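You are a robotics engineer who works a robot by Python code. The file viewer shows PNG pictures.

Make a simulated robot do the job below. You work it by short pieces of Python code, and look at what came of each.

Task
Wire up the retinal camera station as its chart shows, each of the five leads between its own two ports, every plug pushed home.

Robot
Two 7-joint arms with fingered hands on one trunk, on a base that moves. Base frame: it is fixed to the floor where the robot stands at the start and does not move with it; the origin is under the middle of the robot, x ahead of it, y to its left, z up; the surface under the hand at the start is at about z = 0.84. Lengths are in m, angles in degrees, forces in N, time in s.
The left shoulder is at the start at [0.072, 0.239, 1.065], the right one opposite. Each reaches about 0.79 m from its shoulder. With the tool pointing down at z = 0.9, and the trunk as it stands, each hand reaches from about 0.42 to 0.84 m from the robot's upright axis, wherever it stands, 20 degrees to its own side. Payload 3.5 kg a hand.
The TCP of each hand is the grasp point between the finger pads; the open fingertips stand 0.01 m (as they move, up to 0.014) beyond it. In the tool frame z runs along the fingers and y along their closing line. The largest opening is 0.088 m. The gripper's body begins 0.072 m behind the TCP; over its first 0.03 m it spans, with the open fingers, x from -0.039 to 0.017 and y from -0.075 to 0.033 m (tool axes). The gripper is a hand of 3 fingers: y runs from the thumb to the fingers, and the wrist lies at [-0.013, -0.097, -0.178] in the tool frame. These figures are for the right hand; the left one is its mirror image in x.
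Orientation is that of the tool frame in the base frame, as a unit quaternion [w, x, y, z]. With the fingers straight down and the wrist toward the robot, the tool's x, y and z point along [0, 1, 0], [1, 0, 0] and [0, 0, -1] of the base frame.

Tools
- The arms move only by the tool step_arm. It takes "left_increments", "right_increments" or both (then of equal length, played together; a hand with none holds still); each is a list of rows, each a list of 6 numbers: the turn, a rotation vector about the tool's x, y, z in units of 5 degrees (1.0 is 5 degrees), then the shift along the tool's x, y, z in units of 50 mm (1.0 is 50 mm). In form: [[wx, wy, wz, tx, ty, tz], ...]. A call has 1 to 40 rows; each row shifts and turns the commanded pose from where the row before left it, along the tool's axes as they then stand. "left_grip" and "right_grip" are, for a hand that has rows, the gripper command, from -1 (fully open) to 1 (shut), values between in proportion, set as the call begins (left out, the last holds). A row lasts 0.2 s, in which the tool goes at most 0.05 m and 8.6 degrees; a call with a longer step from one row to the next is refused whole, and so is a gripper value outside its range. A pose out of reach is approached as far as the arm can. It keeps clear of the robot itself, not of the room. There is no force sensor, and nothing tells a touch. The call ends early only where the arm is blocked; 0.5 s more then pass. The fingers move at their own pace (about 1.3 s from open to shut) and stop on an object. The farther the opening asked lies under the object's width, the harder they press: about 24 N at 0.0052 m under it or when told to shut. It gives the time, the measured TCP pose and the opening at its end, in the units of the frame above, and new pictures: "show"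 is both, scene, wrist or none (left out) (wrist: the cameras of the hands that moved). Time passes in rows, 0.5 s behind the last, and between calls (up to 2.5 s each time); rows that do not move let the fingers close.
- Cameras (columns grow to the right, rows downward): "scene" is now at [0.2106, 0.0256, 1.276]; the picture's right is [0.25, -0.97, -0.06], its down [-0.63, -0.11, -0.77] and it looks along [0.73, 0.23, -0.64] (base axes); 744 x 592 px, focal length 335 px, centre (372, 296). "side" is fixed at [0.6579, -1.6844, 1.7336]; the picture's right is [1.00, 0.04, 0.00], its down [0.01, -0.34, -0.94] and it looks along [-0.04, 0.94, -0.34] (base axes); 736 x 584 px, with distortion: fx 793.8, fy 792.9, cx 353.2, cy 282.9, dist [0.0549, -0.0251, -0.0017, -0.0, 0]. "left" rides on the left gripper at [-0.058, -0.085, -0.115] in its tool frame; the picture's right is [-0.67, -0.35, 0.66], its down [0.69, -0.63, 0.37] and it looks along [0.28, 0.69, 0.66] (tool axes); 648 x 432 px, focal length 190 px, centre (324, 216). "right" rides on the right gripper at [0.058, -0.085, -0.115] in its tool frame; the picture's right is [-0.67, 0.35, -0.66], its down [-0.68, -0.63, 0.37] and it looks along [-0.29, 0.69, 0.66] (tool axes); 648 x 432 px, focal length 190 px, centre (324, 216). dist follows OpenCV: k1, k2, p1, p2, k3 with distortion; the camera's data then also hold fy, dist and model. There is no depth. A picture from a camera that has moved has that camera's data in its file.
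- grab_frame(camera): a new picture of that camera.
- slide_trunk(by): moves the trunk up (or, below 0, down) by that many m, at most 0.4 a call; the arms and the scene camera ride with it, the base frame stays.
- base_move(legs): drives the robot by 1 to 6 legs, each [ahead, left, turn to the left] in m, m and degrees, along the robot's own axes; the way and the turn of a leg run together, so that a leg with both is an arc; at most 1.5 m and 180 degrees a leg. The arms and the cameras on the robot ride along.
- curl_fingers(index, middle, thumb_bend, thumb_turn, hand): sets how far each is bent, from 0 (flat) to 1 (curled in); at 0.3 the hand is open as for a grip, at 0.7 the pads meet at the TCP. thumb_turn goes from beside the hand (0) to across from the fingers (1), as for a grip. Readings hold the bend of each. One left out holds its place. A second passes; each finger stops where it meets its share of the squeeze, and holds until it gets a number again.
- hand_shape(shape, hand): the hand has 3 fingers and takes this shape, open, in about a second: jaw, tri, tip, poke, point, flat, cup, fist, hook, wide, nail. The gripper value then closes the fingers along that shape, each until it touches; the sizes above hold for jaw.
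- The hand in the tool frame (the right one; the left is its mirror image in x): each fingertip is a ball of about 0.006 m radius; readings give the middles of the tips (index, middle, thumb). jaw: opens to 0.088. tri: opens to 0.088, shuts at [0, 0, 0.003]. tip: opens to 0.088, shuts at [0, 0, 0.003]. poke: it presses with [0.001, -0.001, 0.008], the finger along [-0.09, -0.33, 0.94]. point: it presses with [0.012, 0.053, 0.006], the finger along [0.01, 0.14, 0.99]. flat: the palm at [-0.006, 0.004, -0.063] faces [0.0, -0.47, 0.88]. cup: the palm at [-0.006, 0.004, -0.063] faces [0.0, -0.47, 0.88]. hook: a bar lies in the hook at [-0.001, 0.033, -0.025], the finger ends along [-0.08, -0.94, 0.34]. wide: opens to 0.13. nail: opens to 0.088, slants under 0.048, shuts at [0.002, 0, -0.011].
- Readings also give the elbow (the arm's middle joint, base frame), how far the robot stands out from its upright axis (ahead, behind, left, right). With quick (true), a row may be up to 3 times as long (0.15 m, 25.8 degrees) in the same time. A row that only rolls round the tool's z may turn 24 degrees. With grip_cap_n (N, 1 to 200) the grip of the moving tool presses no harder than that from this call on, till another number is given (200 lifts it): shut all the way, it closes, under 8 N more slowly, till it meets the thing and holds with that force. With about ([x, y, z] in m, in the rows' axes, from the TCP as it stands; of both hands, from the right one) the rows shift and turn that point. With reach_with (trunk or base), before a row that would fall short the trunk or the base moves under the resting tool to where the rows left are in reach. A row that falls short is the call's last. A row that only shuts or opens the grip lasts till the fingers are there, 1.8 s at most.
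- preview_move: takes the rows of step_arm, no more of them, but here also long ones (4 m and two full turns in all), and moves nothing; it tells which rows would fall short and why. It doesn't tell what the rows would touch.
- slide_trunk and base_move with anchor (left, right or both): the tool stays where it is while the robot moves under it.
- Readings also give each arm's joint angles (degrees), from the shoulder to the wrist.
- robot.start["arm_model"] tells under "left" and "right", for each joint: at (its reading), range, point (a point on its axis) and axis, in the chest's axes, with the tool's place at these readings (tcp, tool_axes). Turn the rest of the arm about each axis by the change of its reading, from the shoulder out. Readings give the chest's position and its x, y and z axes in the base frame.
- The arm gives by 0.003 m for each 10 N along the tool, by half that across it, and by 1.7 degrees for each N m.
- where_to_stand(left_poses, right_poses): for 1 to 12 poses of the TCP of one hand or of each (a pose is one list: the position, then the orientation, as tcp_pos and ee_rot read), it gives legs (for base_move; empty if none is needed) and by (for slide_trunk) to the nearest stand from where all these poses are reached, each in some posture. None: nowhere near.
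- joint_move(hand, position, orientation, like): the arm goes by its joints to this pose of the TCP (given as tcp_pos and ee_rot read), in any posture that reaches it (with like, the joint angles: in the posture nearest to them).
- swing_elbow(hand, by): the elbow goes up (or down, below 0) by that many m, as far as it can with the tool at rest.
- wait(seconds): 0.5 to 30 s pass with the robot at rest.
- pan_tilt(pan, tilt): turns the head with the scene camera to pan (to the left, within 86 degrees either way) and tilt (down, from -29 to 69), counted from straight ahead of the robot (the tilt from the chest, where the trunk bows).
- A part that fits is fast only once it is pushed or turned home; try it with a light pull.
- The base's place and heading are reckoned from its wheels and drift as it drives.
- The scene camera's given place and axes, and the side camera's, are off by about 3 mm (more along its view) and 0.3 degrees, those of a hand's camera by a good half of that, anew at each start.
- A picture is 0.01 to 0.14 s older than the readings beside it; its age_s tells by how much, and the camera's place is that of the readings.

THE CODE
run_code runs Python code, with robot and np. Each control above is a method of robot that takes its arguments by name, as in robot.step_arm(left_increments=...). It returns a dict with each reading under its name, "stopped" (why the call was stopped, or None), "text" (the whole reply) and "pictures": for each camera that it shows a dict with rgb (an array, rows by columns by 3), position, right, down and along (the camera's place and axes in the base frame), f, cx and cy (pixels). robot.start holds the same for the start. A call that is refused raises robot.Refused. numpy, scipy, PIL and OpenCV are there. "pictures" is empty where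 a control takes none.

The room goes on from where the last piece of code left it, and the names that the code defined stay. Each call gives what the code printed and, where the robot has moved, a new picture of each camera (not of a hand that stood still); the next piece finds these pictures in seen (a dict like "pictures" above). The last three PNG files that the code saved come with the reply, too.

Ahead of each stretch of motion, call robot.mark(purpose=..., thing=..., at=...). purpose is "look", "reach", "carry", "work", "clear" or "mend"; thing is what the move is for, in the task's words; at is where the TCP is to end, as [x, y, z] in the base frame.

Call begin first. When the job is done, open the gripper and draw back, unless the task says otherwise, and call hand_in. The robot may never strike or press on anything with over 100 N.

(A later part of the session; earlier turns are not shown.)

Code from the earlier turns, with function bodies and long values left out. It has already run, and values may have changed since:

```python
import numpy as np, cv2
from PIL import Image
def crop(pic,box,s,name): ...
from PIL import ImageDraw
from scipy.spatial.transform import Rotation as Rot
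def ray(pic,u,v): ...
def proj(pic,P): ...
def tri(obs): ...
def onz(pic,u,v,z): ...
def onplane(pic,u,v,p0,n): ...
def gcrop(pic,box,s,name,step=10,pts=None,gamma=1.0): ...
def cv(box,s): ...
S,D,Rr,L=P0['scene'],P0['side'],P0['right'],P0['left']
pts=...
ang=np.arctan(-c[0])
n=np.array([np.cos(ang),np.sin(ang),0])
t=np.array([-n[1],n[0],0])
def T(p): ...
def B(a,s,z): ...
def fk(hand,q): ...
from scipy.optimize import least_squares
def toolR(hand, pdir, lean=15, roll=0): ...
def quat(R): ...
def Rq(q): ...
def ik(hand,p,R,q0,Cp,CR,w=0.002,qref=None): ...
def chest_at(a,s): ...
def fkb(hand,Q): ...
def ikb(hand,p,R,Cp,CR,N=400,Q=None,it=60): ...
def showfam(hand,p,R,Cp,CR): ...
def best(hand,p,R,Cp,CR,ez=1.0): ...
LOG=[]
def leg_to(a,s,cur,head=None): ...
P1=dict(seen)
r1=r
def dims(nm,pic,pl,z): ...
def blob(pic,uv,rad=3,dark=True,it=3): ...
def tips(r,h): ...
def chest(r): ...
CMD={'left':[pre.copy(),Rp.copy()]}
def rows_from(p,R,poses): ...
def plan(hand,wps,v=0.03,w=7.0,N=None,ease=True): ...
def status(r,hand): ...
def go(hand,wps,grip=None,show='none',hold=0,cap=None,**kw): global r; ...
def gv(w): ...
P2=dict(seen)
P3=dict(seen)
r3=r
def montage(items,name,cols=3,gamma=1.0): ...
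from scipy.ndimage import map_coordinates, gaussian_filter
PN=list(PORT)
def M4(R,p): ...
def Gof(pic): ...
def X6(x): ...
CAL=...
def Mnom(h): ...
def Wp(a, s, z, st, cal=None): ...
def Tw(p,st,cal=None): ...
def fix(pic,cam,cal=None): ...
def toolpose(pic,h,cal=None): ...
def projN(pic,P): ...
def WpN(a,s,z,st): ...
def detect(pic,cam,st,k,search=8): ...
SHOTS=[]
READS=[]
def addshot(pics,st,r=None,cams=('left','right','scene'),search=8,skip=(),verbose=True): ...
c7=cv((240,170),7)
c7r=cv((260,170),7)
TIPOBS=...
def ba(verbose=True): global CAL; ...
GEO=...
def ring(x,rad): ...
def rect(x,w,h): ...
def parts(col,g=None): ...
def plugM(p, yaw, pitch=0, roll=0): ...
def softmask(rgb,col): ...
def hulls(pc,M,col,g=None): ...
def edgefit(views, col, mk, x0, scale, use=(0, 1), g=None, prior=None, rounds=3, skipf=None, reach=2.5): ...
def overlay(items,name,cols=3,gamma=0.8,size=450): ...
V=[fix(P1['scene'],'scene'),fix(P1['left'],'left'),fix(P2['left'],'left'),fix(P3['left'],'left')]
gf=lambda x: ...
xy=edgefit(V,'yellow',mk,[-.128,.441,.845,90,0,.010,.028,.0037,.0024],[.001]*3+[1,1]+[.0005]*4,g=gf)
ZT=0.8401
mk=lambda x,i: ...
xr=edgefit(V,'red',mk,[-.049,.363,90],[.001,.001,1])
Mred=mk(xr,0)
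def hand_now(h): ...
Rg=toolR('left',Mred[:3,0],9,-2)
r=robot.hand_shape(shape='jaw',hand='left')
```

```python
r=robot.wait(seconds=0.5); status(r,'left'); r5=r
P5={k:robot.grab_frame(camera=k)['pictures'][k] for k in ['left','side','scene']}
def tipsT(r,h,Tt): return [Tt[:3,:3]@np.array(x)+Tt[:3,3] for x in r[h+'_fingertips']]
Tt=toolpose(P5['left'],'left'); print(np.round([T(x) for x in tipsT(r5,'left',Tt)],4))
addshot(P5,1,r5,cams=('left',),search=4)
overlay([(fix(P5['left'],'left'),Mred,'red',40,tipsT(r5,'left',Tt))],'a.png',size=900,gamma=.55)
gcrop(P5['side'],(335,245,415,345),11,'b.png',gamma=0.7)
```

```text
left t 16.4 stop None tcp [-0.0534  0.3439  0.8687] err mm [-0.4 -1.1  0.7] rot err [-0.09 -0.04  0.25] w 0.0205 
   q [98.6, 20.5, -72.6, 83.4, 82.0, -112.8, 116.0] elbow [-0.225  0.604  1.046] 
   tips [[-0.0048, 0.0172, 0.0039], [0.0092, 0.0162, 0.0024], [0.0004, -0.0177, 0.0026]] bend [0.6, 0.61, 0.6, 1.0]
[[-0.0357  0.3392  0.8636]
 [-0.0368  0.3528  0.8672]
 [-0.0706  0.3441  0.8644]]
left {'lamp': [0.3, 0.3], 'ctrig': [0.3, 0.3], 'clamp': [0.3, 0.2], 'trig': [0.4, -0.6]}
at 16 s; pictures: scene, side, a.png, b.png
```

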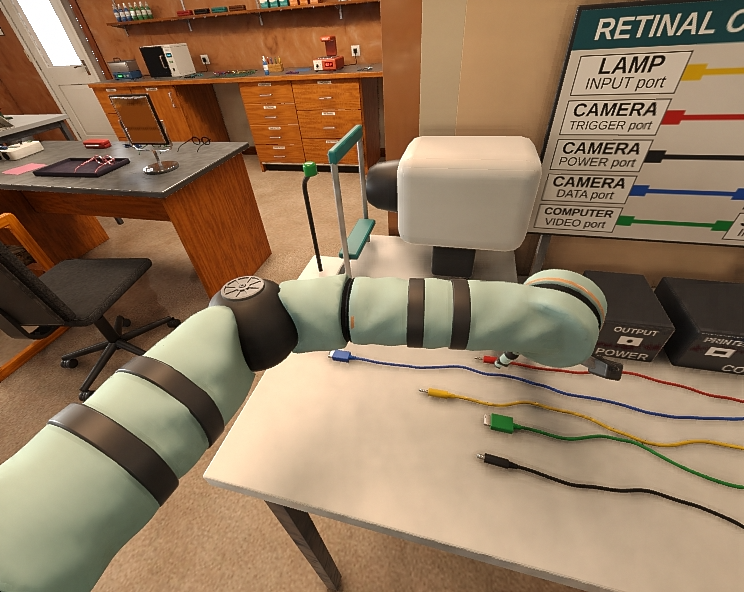

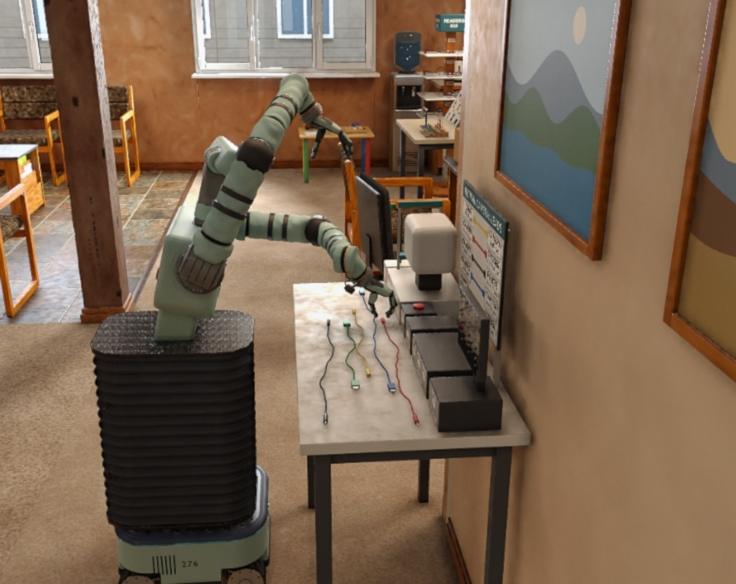

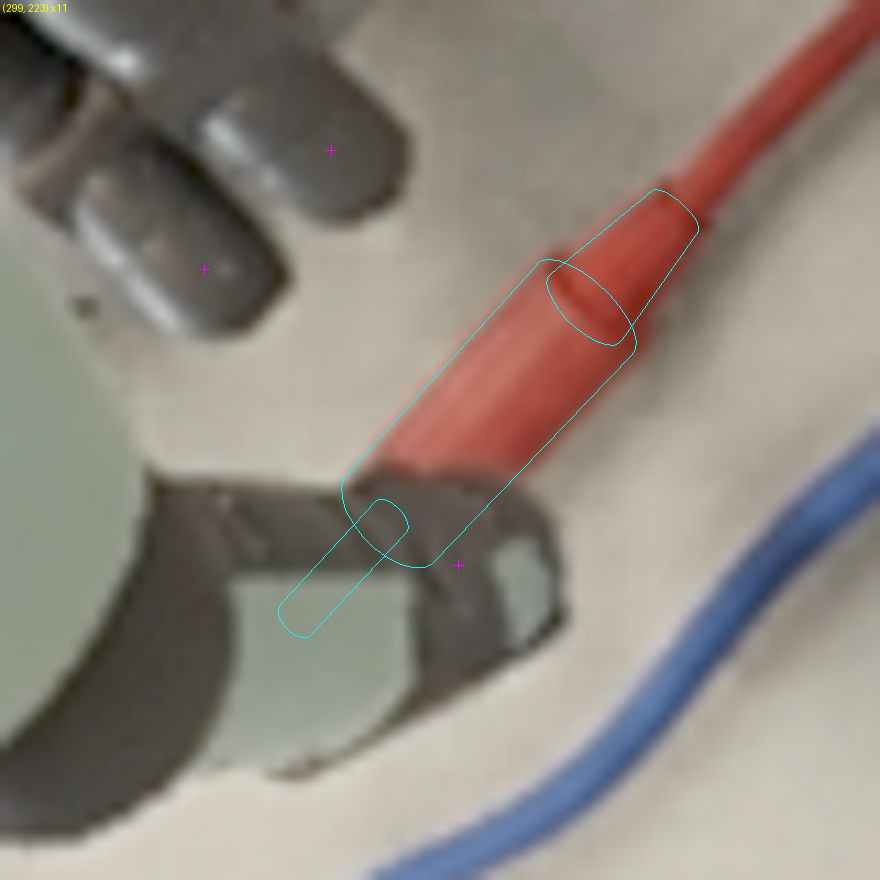

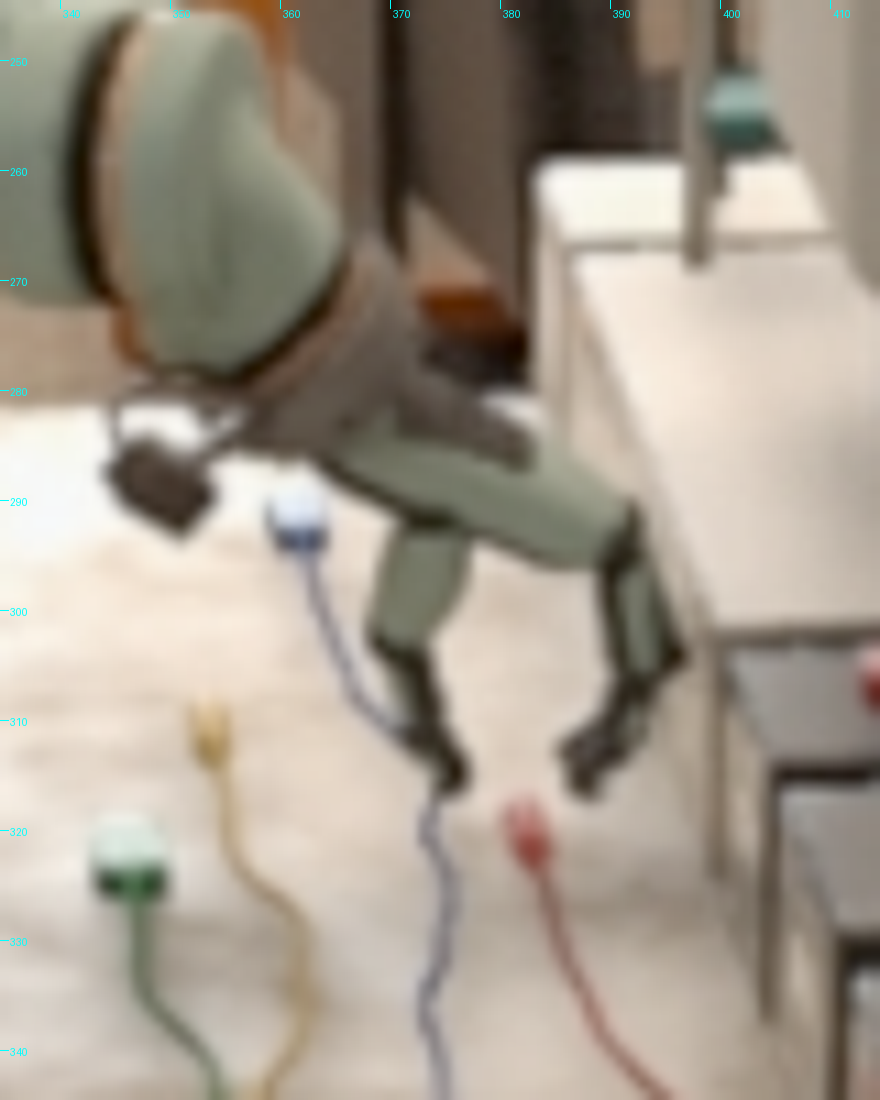

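```python
def offs(h,Tt): return Tt[:3,3]-CMD[h][0]
Rg=toolR('left',Mred[:3,0],6,-2)
tp=np.array(r5['left_fingertips']); off=offs('left',Tt)
goal=B(-.0525,.3622-.0183,0)-Rg@np.array([0,0,.003])*[1,1,0]; goal[2]=ZT+.0056-(tp@Rg.T)[:,2].min()
print(T(goal),np.round([T(goal+Rg@x) for x in tp],4))
go('left',[(goal-off,Rg)],N=3)
pic,Tt=hand_now('left'); print(np.round([T(x) for x in tipsT(r,'left',Tt)],4))
P6={'left':pic}
go('left',None,grip=1,hold=1)
pic,Tt=hand_now('left'); print(np.round([T(x) for x in tipsT(r,'left',Tt)],4))
overlay([(fix(P6['left'],'left'),Mred,'red',40),(fix(pic,'left'),Mred,'red',40,tipsT(r,'left',Tt))],'a.png',size=720,gamma=.55)
```

```text
[-0.05260239  0.34358584  0.84947743] [[-0.0352  0.3393  0.8457]
 [-0.0364  0.3531  0.8486]
 [-0.0702  0.3442  0.8463]]
left t 17.4 stop None tcp [-0.0532  0.3452  0.8524] err mm [-0.6 -0.   2.5] rot err [0.19 0.13 0.23] w 0.0222 
   q [96.1, 21.5, -72.4, 84.7, 78.6, -109.0, 115.8] elbow [-0.228  0.619  1.035] 
   tips [[-0.0048, 0.0172, 0.0039], [0.0092, 0.0162, 0.0024], [-0.0005, -0.0169, 0.002]] bend [0.6, 0.61, 0.59, 1.0]
cam-derived err mm [ 0.1 -1.1  2.2] [0.11 0.02 0.22]
[[-0.0352  0.3398  0.8483]
 [-0.0363  0.3536  0.8512]
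 [-0.0694  0.3438  0.8495]]
left t 18.7 stop None tcp [-0.0528  0.3449  0.8527] err mm [-0.2 -0.4  2.8] rot err [0.27 0.22 0.23] w 0.0001 
   q [96.1, 21.3, -72.3, 84.4, 78.7, -108.9, 115.5] elbow [-0.227  0.614  1.034] 
   tips [[-0.006, 0.0044, 0.0038], [0.0088, 0.0039, 0.0036], [0.0013, -0.013, 0.0039]] bend [0.68, 0.7, 0.69, 1.0]
cam-derived err mm [-1.3 -1.7  1.8] [0.29 0.13 0.36]
[[-0.0493  0.338   0.8474]
 [-0.0499  0.3527  0.8492]
 [-0.0668  0.3452  0.8476]]
at 19 s; pictures: scene, left, side, a.png
```

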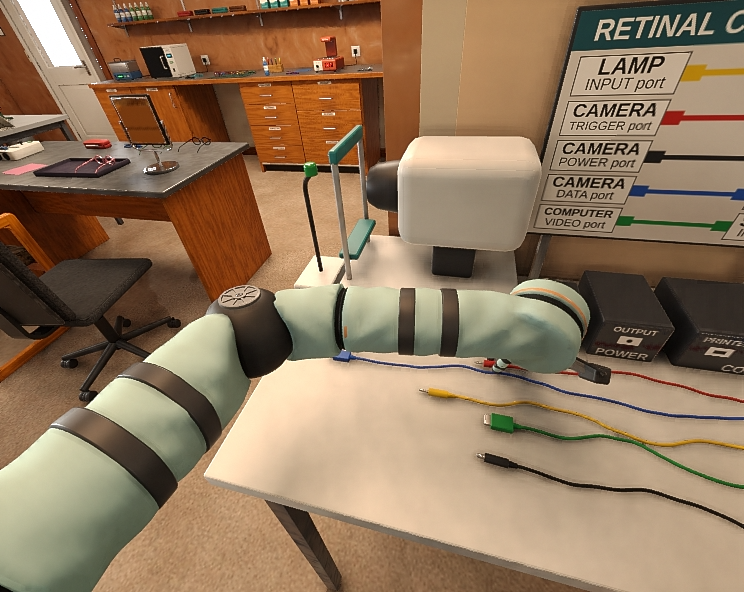

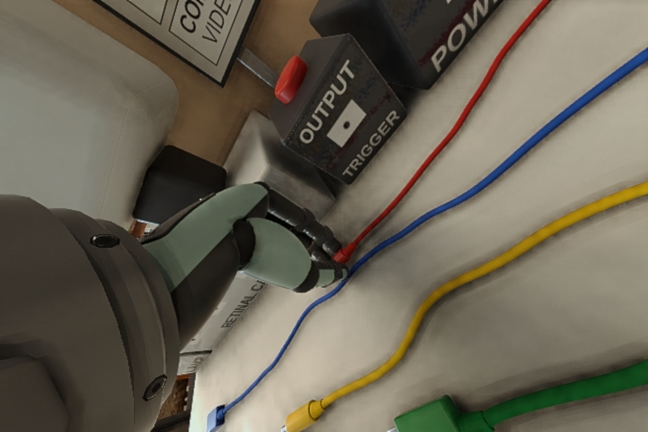

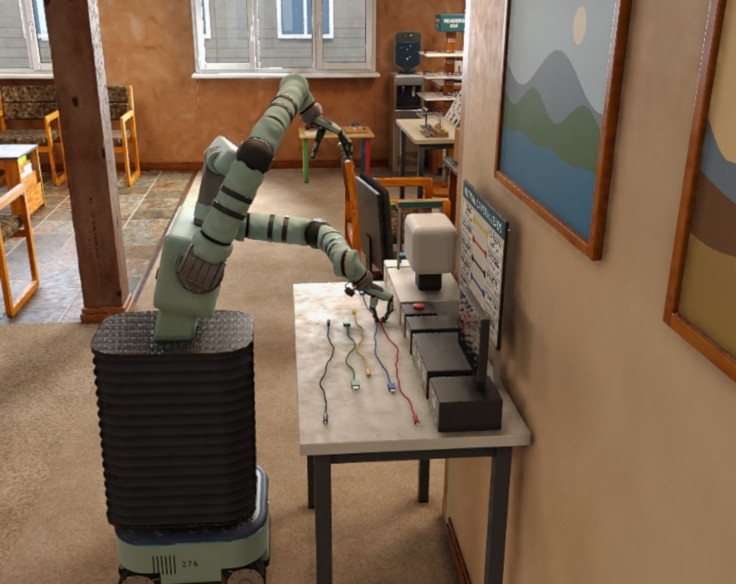

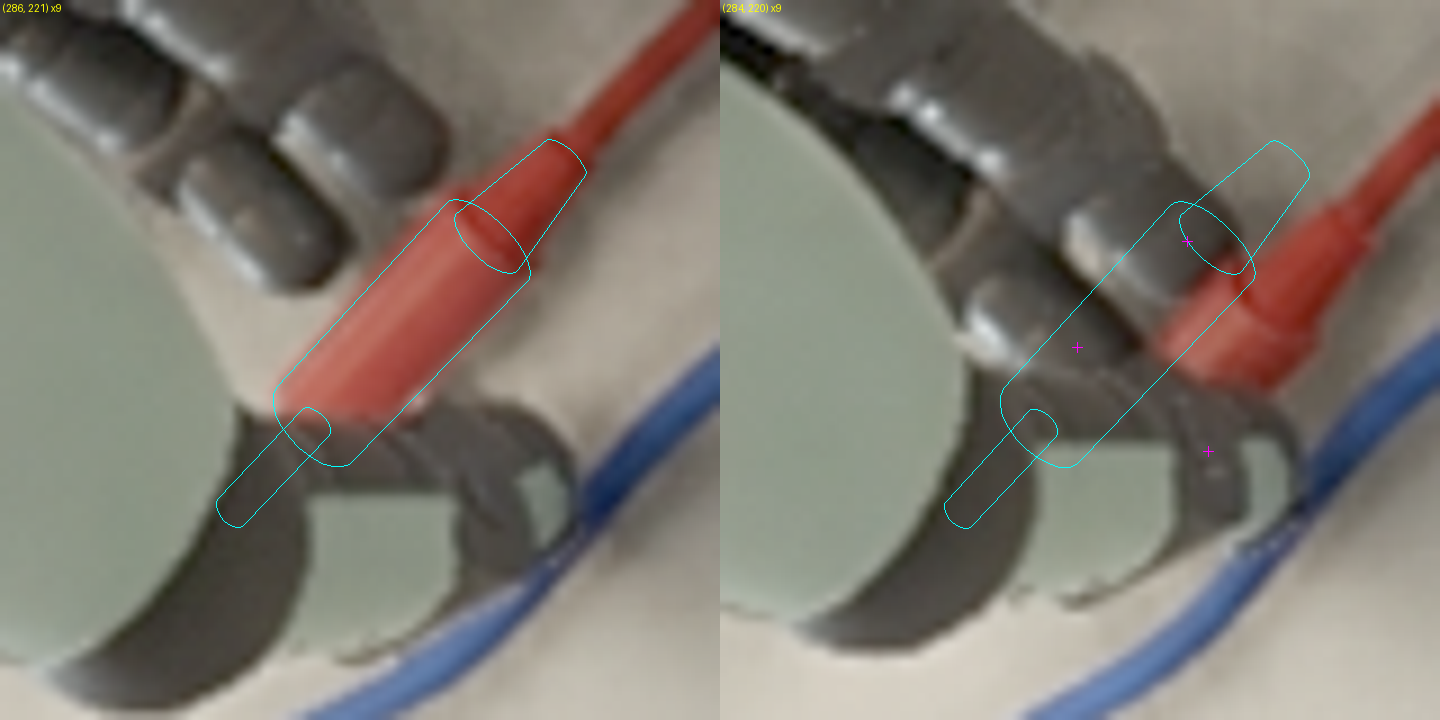

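```python
r=robot.wait(seconds=0.5); status(r,'left'); print(r['text'])
P7={k:robot.grab_frame(camera=k)['pictures'][k] for k in ['left','side','scene']}
Tt=toolpose(P7['left'],'left'); print(np.round([T(x) for x in tipsT(r,'left',Tt)],4))
montage([(P7['left'],(335,255),32,10,None),(P7['scene'],(495,362),32,10),(P7['side'],(381,315),20,16)],'a.png',gamma=.6,cols=2)
```

```text
left t 19.2 stop None tcp [-0.0532  0.345   0.8554] err mm [-0.6 -0.2  5.5] rot err [0.12 0.05 0.22] w 0.0001 
   q [96.2, 21.3, -72.3, 84.4, 78.6, -109.0, 115.6] elbow [-0.227  0.617  1.036] 
   tips [[-0.0054, 0.0026, 0.005], [0.0078, 0.004, 0.0031], [0.0023, -0.0101, 0.0031]] bend [0.69, 0.71, 0.68, 1.0]
clock: 19.2
left_tcp_pos: [0.6455, 0.4311, 0.8554]
left_ee_rot: [-0.029, 0.658, 0.751, 0.047]
left_grip_width: 0.0001
left_shape: jaw
left_bend: [0.69, 0.71, 0.68, 1.0]
left_fingertips: [[-0.0054, 0.0026, 0.005], [0.0078, 0.004, 0.0031], [0.0023, -0.0101, 0.0031]]
left_joint angles: [96.2, 21.3, -72.3, 84.4, 78.6, -109.0, 115.6]
left_elbow: [0.4386, 0.6791, 1.0355]
right_tcp_pos: [0.4959, 0.5123, 1.3097]
right_ee_rot: [-0.001, 0.659, 0.752, -0.001]
right_grip_width: 0.0878
right_shape: jaw
right_bend: [0.3, 0.3, 0.3, 0.97]
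right_fingertips: [[0.0052, 0.0492, 0.0016], [-0.0094, 0.0498, 0.0028], [-0.0007, -0.0501, 0.0009]]
right_joint angles: [166.4, 34.4, -94.1, 61.4, -103.3, 117.9, -159.2]
right_elbow: [0.3236, 0.2388, 1.3578]
trunk travel left (down, up): [-0.15, 0.305]
robot x, y, heading: [0.0621, 0.4114, 7.4]
stands out: [0.617, 0.234, 0.304, 0.286]
chest position: [0.1097, 0.4166, 1.0661]
chest axes: [[0.9609, 0.1265, -0.2461], [-0.1304, 0.9915, 0.0002], [0.2441, 0.0319, 0.9692]]
head pan, tilt: [14.7, 26.2]
[[-0.0503  0.3387  0.8484]
 [-0.049   0.3516  0.8518]
 [-0.0631  0.3461  0.8507]]
at 19 s; pictures: scene, side, a.png
```

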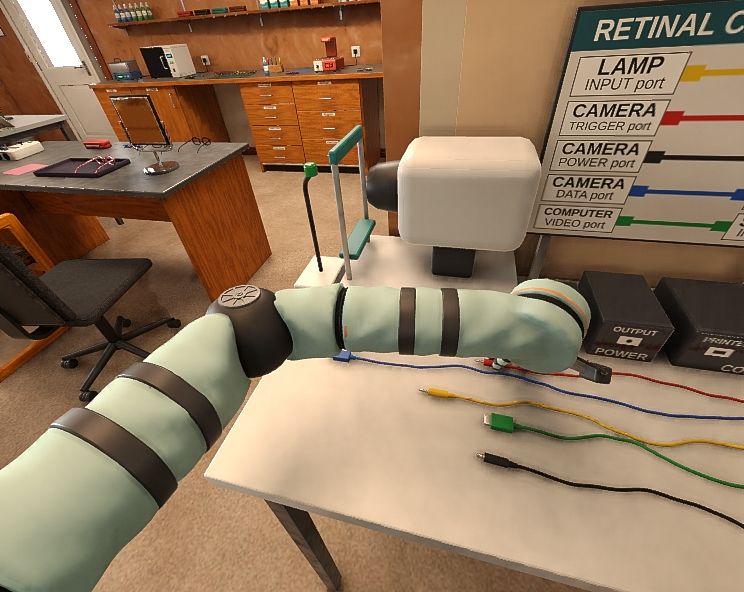

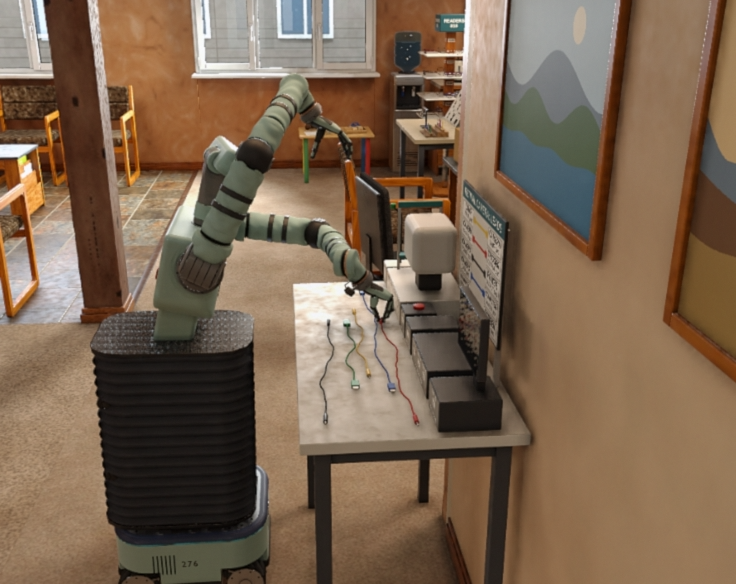

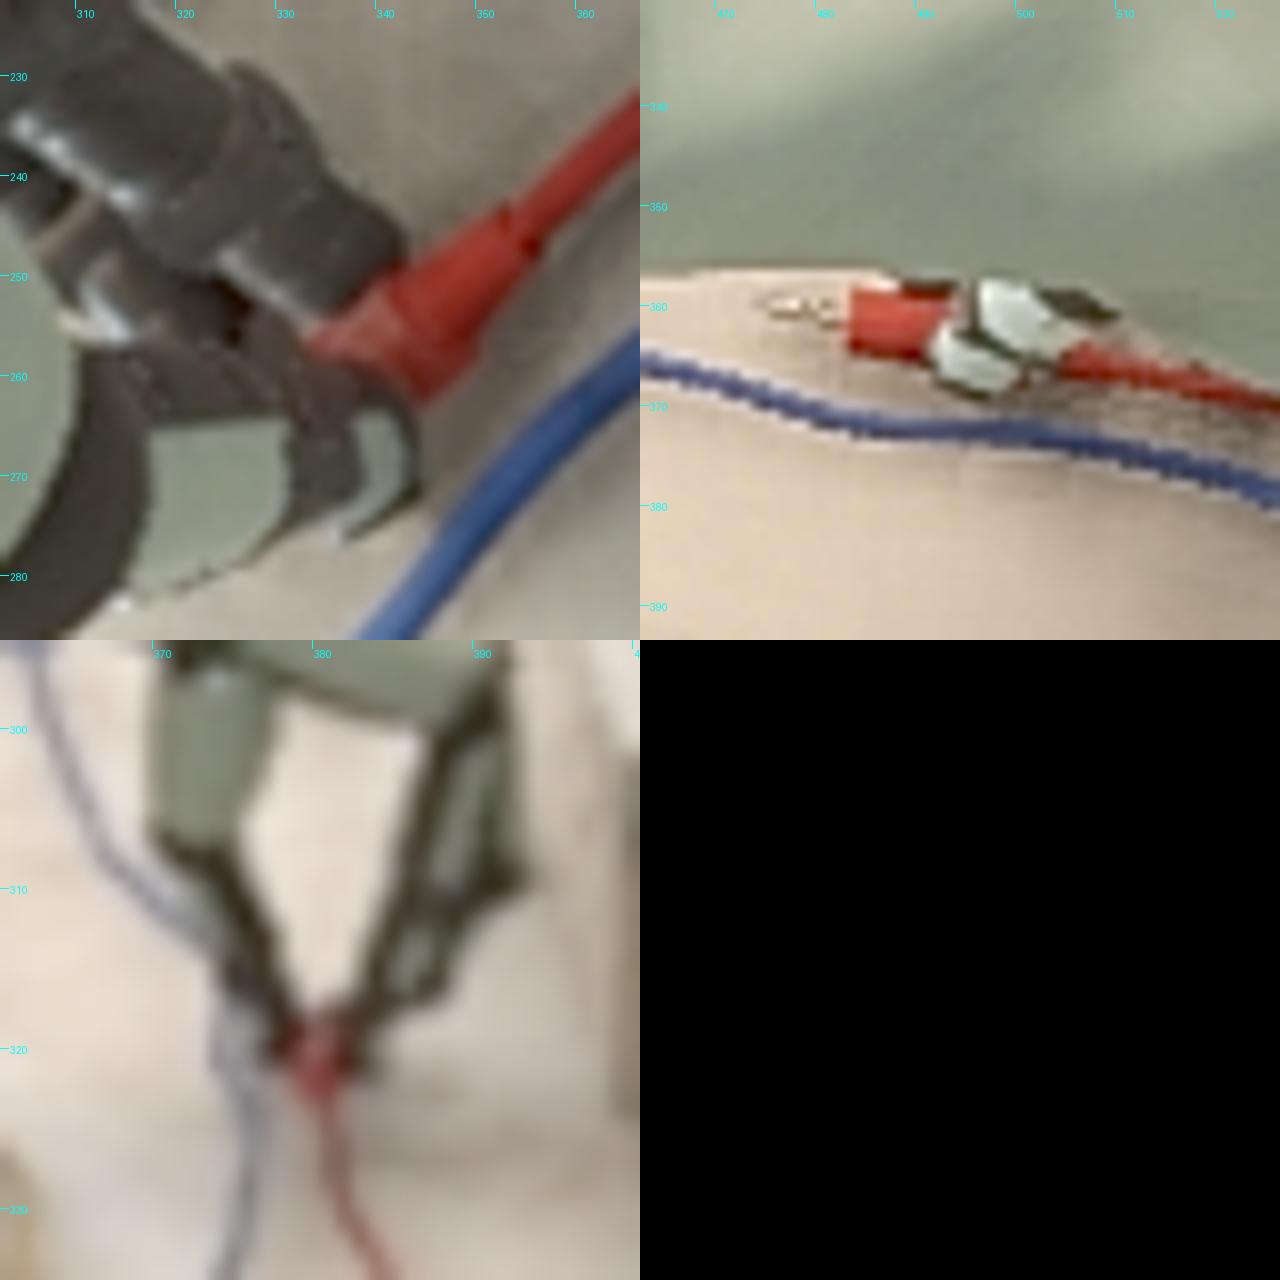

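```python
S7=fix(P7['scene'],'scene'); cs=cv((463,330),10)
print('plug front',T(onz(S7,*cs(850-640,320),ZT+.006)),'blue',[np.round(T(onz(S7,*cs(x-640,y),ZT+.003)),4) for x,y in [(760,395),(880,428),(1000,430),(1150,462)]])
robot.mark(purpose='mend',thing='red lead, left plug',at=B(-.072,.345,.875).tolist())
p0=CMD['left'][0].copy()
rows,poses=plan('left',[(p0-.017*n+[0,0,.001],None)],N=3)
r=robot.step_arm(left_increments=[[0.]*6]*2+rows,left_grip=gv(.034)); CMD['left']=list(poses[-1]); status(r,'left')
go('left',[(p0-.019*n+[0,0,.027],toolR('left',t,8,-1))],N=3)
```

```text
plug front [-0.05698667  0.36369993  0.8461    ] blue [array([-0.0722,  0.3764,  0.8431]), array([-0.0748,  0.3587,  0.8431]), array([-0.0714,  0.3413,  0.8431]), array([-0.0729,  0.3199,  0.8431])]
left t 21.7 stop None tcp [-0.0675  0.3451  0.8522] err mm [ 2.1 -0.2  1.3] rot err [0.11 0.21 0.22] w 0.0339 
   q [96.0, 22.2, -73.0, 88.7, 80.4, -112.0, 119.9] elbow [-0.229  0.618  1.036] 
   tips [[-0.0056, 0.0226, 0.0031], [0.0087, 0.023, 0.0041], [-0.0008, -0.0234, 0.0034]] bend [0.55, 0.54, 0.55, 1.0]
left t 22.8 stop None tcp [-0.0734  0.3456  0.8781] err mm [-1.9  0.4  1.2] rot err [ 0.24 -0.   -0.04] w 0.0343 
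   q [99.3, 22.2, -71.9, 88.2, 86.4, -116.2, 120.3] elbow [-0.224  0.616  1.056] 
   tips [[-0.0056, 0.0226, 0.0031], [0.0087, 0.023, 0.0041], [-0.0002, -0.0235, 0.0025]] bend [0.55, 0.54, 0.55, 1.0]
at 23 s; pictures: scene, left, side
```

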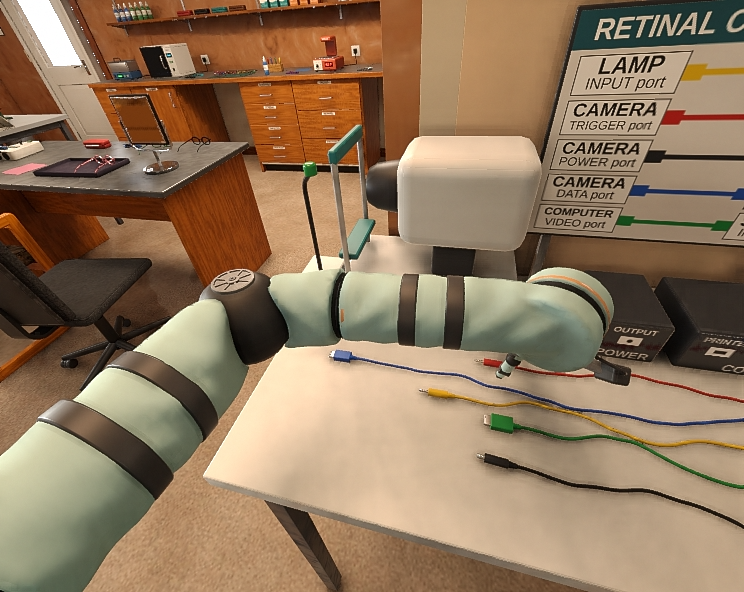

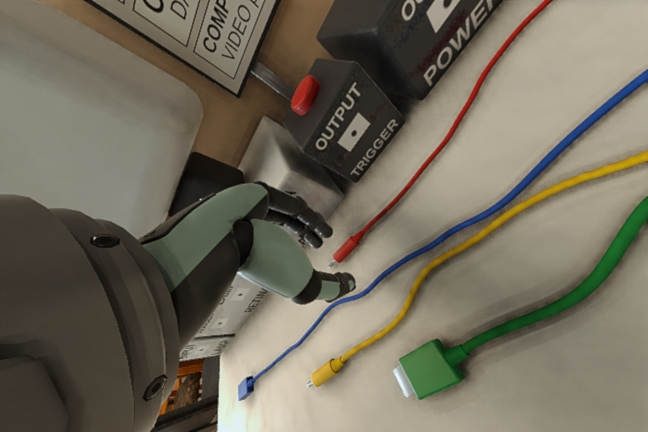

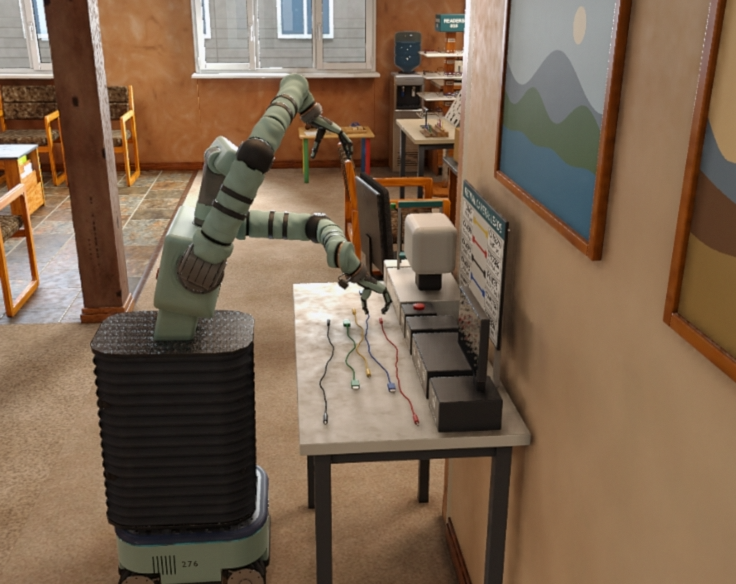

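```python
P8=dict(seen); r8=r
addshot(P6,1,None,cams=('left',),search=4); addshot(P8,1,r8,cams=('left','scene'),search=4)
for x in LOG[-6:]: pass
ba()
V=[fix(P1['scene'],'scene'),fix(P1['left'],'left'),fix(P2['left'],'left'),fix(P3['left'],'left'),fix(P5['left'],'left'),fix(P8['left'],'left')]
mk=lambda x,i:plugM(B(*x[:3]),x[3])
xy=edgefit(V,'yellow',mk,[-.128,.441,.845,90],[.001]*3+[1])
V=[fix(P8['scene'],'scene'),fix(P8['left'],'left')]
mk=lambda x,i:plugM(B(x[0],x[1],xy[2]),x[2])
xr=edgefit(V,'red',mk,[-.057,.363,90],[.001,.001,1]); Mred=mk(xr,0)
overlay([(V[0],Mred,'red',25),(V[1],Mred,'red',30)],'a.png',size=600)
print([np.round(T(onz(V[0],u,v,.843)),3) for u,v in [(483,383),(497,388),(512,389)]],T(Wp(0,.35,.88,1)))
```

```text
left {'trig': [0.3, -0.5]}
left {'lamp': [0.6, -0.5], 'ctrig': [0.5, -0.5], 'clamp': [0.7, -0.5], 'trig': [0.6, -0.4]}
scene {'pow': [-0.4, -0.1], 'print': [-0.4, -0.0]}
rms ports 0.97 tips [[-1.2, 0.0], [-0.1, -0.6], [0.0, -0.5], [1.8, 0.8], [0.8, -0.6], [-0.6, -0.2]] reads [1.03 0.84 1.01 0.43 0.58 0.41]
E left [ 3.5 -2.2  2.6 -4.5  0.1 -0.3] +- [0.5 0.5 1.  1.1 0.7 0.6]
E right [ 2.1  0.4 -2.6 -2.8 -3.6 -4.7] +- [0.9 0.8 1.6 2.  2.1 1.5]
E scene [ 1.5  5.9  2.2  7.3 -3.3 -4.8] +- [0.8 1.9 1.1 3.1 1.2 1.1]
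dM {'left': [-1.0, 0.1, 0.5, 0.2, -0.2, -0.2], 'right': [-0.1, -0.7, 0.3, 1.0, 0.8, -0.1]} z 0.8801 0.0007
{'lamp': 0.6701, 'ctrig': 0.5857, 'clamp': 0.5117, 'cpow': 0.4374, 'cdata': 0.3632, 'trig': 0.2689, 'pow': 0.1687, 'print': 0.0583, 'ccam': -0.012, 'video': -0.0823, 'screen': -0.2132} {0: [-0.0041, 0.0, 0.0072], 1: [-0.004, -0.0045, 0.0069]}
edges [43, 40, 48, 66, 62, 60] med 0.35 x [-0.1275  0.4398  0.8453 90.3705] sd [1.000e-04 3.000e-04 2.000e-04 1.582e-01]
edges [37, 67] med 0.11 x [-5.53000e-02  3.62500e-01  8.84941e+01] sd [1.000e-04 2.000e-04 3.141e-01]
[array([-0.095,  0.365,  0.843]), array([-0.1  ,  0.345,  0.843]), array([-0.097,  0.324,  0.843])] [-0.0046666   0.34548689  0.88      ]
at 23 s; pictures: a.png
```

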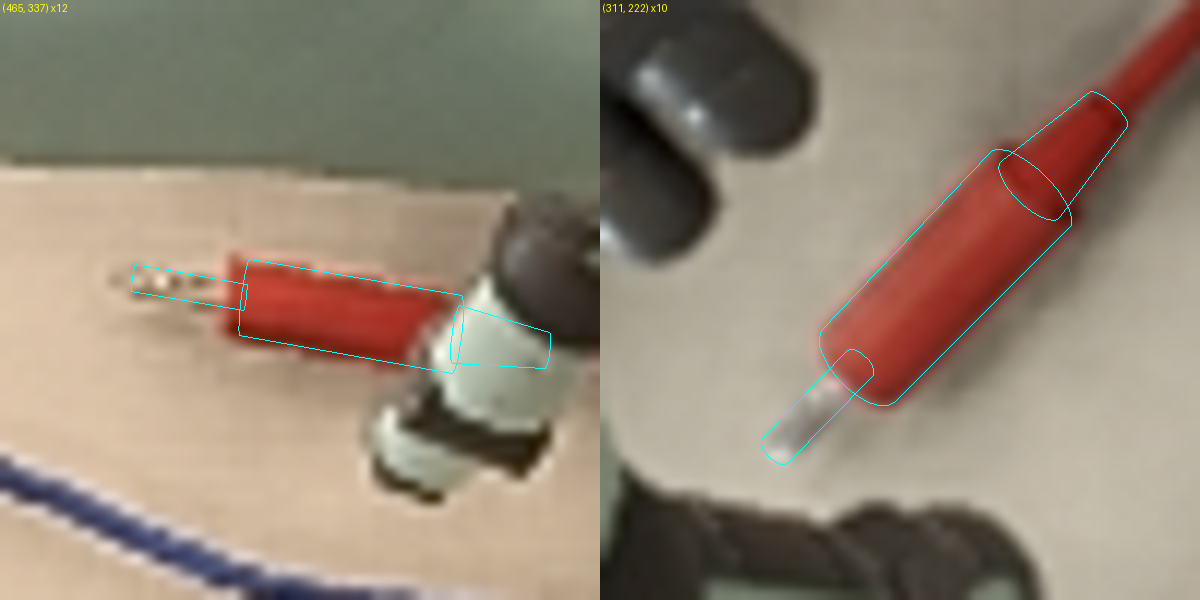

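```python
for c in ('red','yellow'): GEO[c].update(L=.0275)
ZT=0.8405
robot.mark(purpose='reach',thing='red lead, left plug',at=B(-.058,.342,.838).tolist())
r=robot.hand_shape(shape='nail',hand='left')
Rg=toolR('left',Mred[:3,0],8,-2)
pinch=np.array([-.002,0,-.010])
gp=Mred[:3,3]-.0205*Mred[:3,0]-.0025*n; gp[2]=ZT+.026
go('left',[(CMD['left'][0]+[0,0,-.003],None),(gp-Rg@pinch,Rg)],grip=gv(.020),N=7,hold=1)
r=robot.wait(seconds=0.5); status(r,'left')
pic,Tt=hand_now('left'); print(np.round([T(x) for x in tipsT(r,'left',Tt)],4),T(gp))
overlay([(fix(pic,'left'),Mred,'red',45,tipsT(r,'left',Tt))],'a.png',size=900,gamma=.55)
gcrop(robot.grab_frame(camera='side')['pictures']['side'],(350,270,415,345),12,'b.png',gamma=0.7)
```

```text
left t 26.1 stop None tcp [-0.0557  0.3442  0.8555] err mm [ 2.2 -1.1 -1.4] rot err [ 0.04  0.11 -0.03] w 0.0202 
   q [96.7, 21.1, -72.6, 85.1, 79.5, -110.7, 114.9] elbow [-0.227  0.615  1.038] 
   tips [[-0.0024, 0.014, -0.0122], [0.0074, -0.0027, -0.0406], [-0.0026, -0.016, -0.0117]] bend [0.72, 0.94, 0.5, 1.0]
left t 26.6 stop None tcp [-0.0557  0.3442  0.8555] err mm [ 2.2 -1.1 -1.4] rot err [ 0.04  0.11 -0.03] w 0.0202 
   q [96.7, 21.2, -72.6, 85.1, 79.5, -110.7, 114.9] elbow [-0.227  0.615  1.038] 
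   tips [[-0.0019, 0.0159, -0.0109], [0.0074, -0.0027, -0.0406], [-0.0022, -0.0172, -0.0111]] bend [0.71, 0.93, 0.5, 1.0]
cam-derived err mm [ 2.  -0.3 -1.5] [-0.03  0.2  -0.04]
[[-0.0405  0.3413  0.8664]
 [-0.0601  0.3468  0.8965]
 [-0.0736  0.3418  0.8654]] [-0.05832799  0.34202912  0.8665    ]
at 27 s; pictures: scene, left, side, a.png, b.png
```

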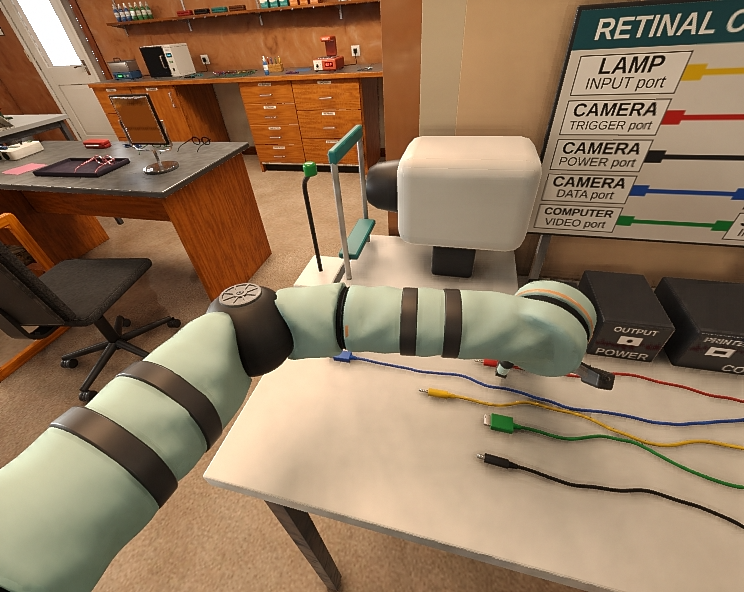

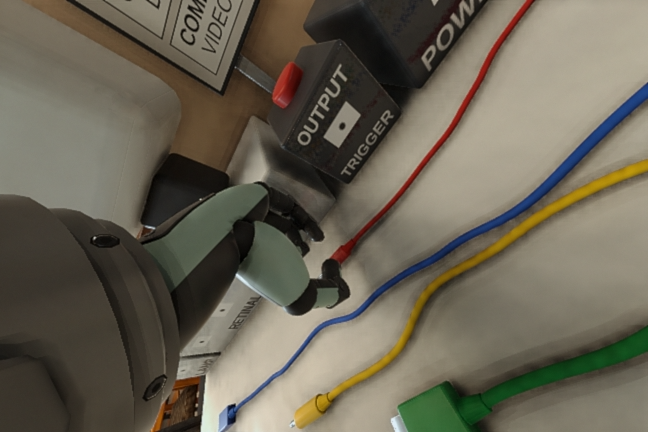

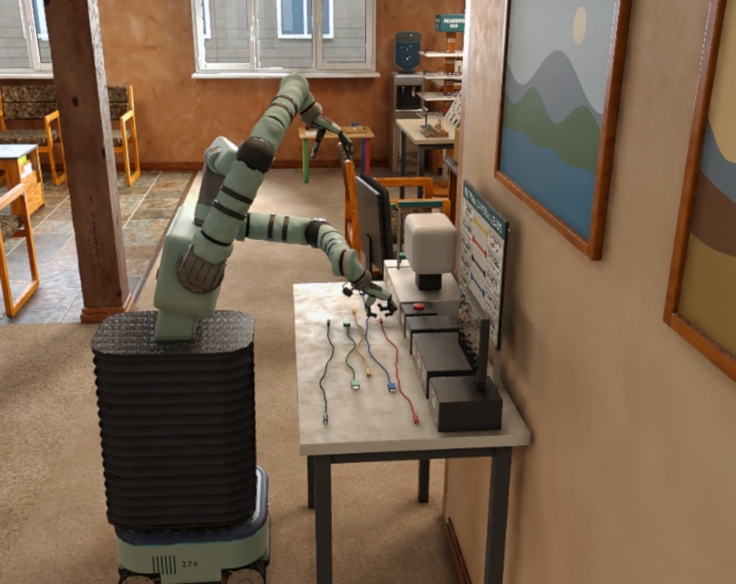

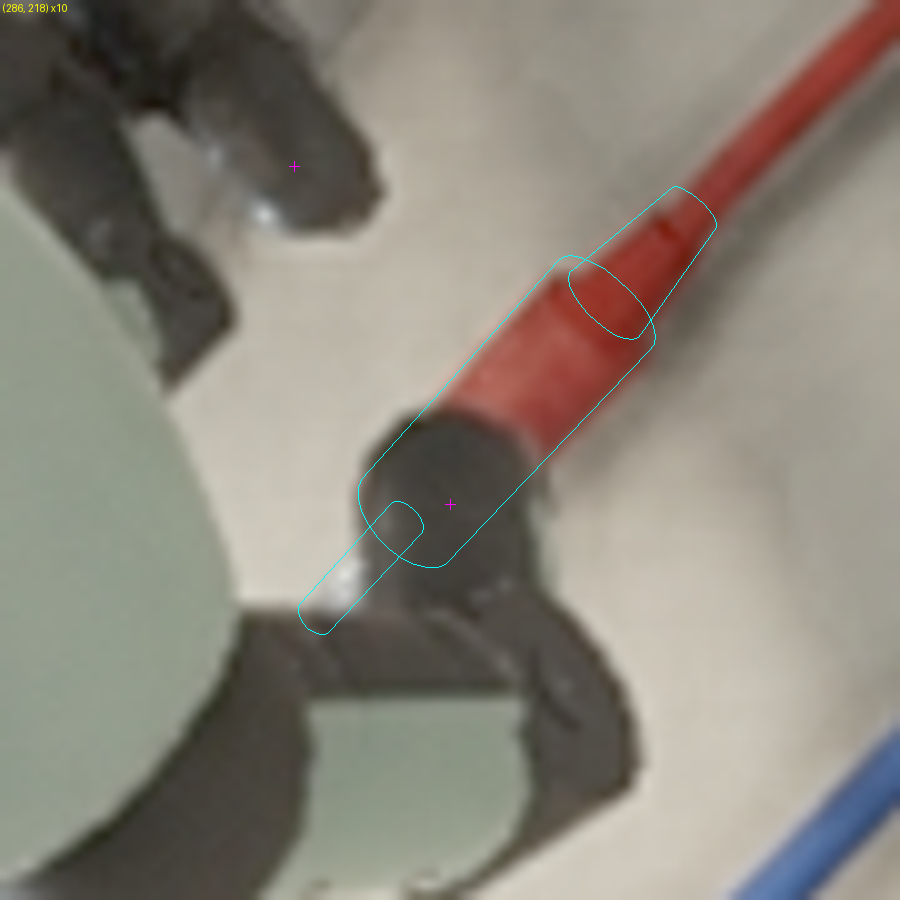

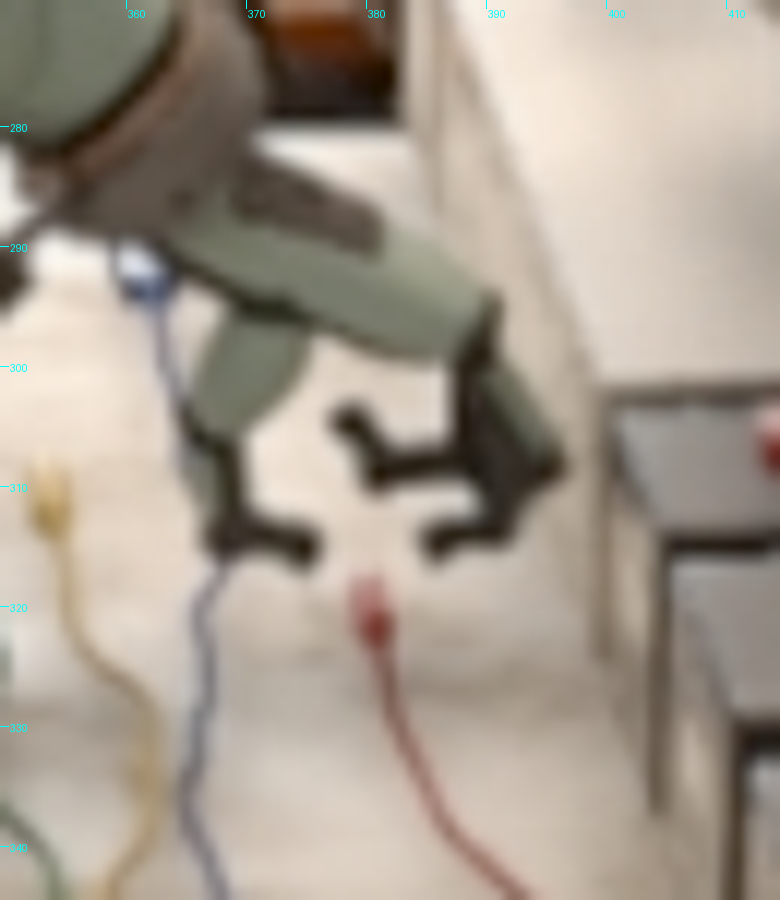

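```python
Rg=toolR('left',Mred[:3,0],8,0)
pinch=np.array([-.002,-.0006,-.011])
gp=Mred[:3,3]-.020*Mred[:3,0]-.0015*n; gp[2]=ZT+.006
go('left',[(gp-Rg@pinch-.001*n,Rg)],N=3)
pic,Tt=hand_now('left'); print(np.round([T(x) for x in tipsT(r,'left',Tt)],4),T(gp)); pa=pic
go('left',None,grip=1,hold=1,cap=5)
pic,Tt=hand_now('left'); print(np.round([T(x) for x in tipsT(r,'left',Tt)],4))
overlay([(fix(pa,'left'),Mred,'red',40),(fix(pic,'left'),Mred,'red',40,tipsT(r,'left',Tt))],'a.png',size=720,gamma=.55)
```

```text
left t 27.6 stop None tcp [-0.0581  0.3464  0.836 ] err mm [-0.5  0.4  0.1] rot err [ 0.02 -0.12 -0.25] w 0.0203 
   q [94.8, 20.6, -73.0, 83.9, 78.5, -108.8, 113.5] elbow [-0.228  0.619  1.029] 
   tips [[-0.0019, 0.0159, -0.0109], [0.0074, -0.0027, -0.0406], [-0.0022, -0.0172, -0.0111]] bend [0.71, 0.93, 0.5, 1.0]
cam-derived err mm [-1.7  0.4  0.2] [-0.1   0.04 -0.14]
[[-0.0436  0.3426  0.8466]
 [-0.0621  0.3482  0.8773]
 [-0.0767  0.3431  0.8467]] [-0.05731485  0.34252895  0.8465    ]
left t 28.7 stop None tcp [-0.0581  0.3462  0.8357] err mm [-0.4  0.1 -0.2] rot err [ 0.01 -0.12 -0.09] w 0.0086 
   q [94.8, 20.6, -73.0, 83.9, 78.5, -108.8, 113.5] elbow [-0.227  0.615  1.03 ] 
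   tips [[-0.0024, 0.0088, -0.0111], [0.0072, -0.0031, -0.0406], [-0.0022, -0.0115, -0.0121]] bend [0.74, 0.94, 0.5, 1.0]
cam-derived err mm [-1.6  0.3 -0. ] [-0.09  0.04 -0.13]
[[-0.0505  0.3422  0.8465]
 [-0.0623  0.3478  0.8771]
 [-0.0708  0.3427  0.8475]]
at 29 s; pictures: scene, left, side, a.png
```

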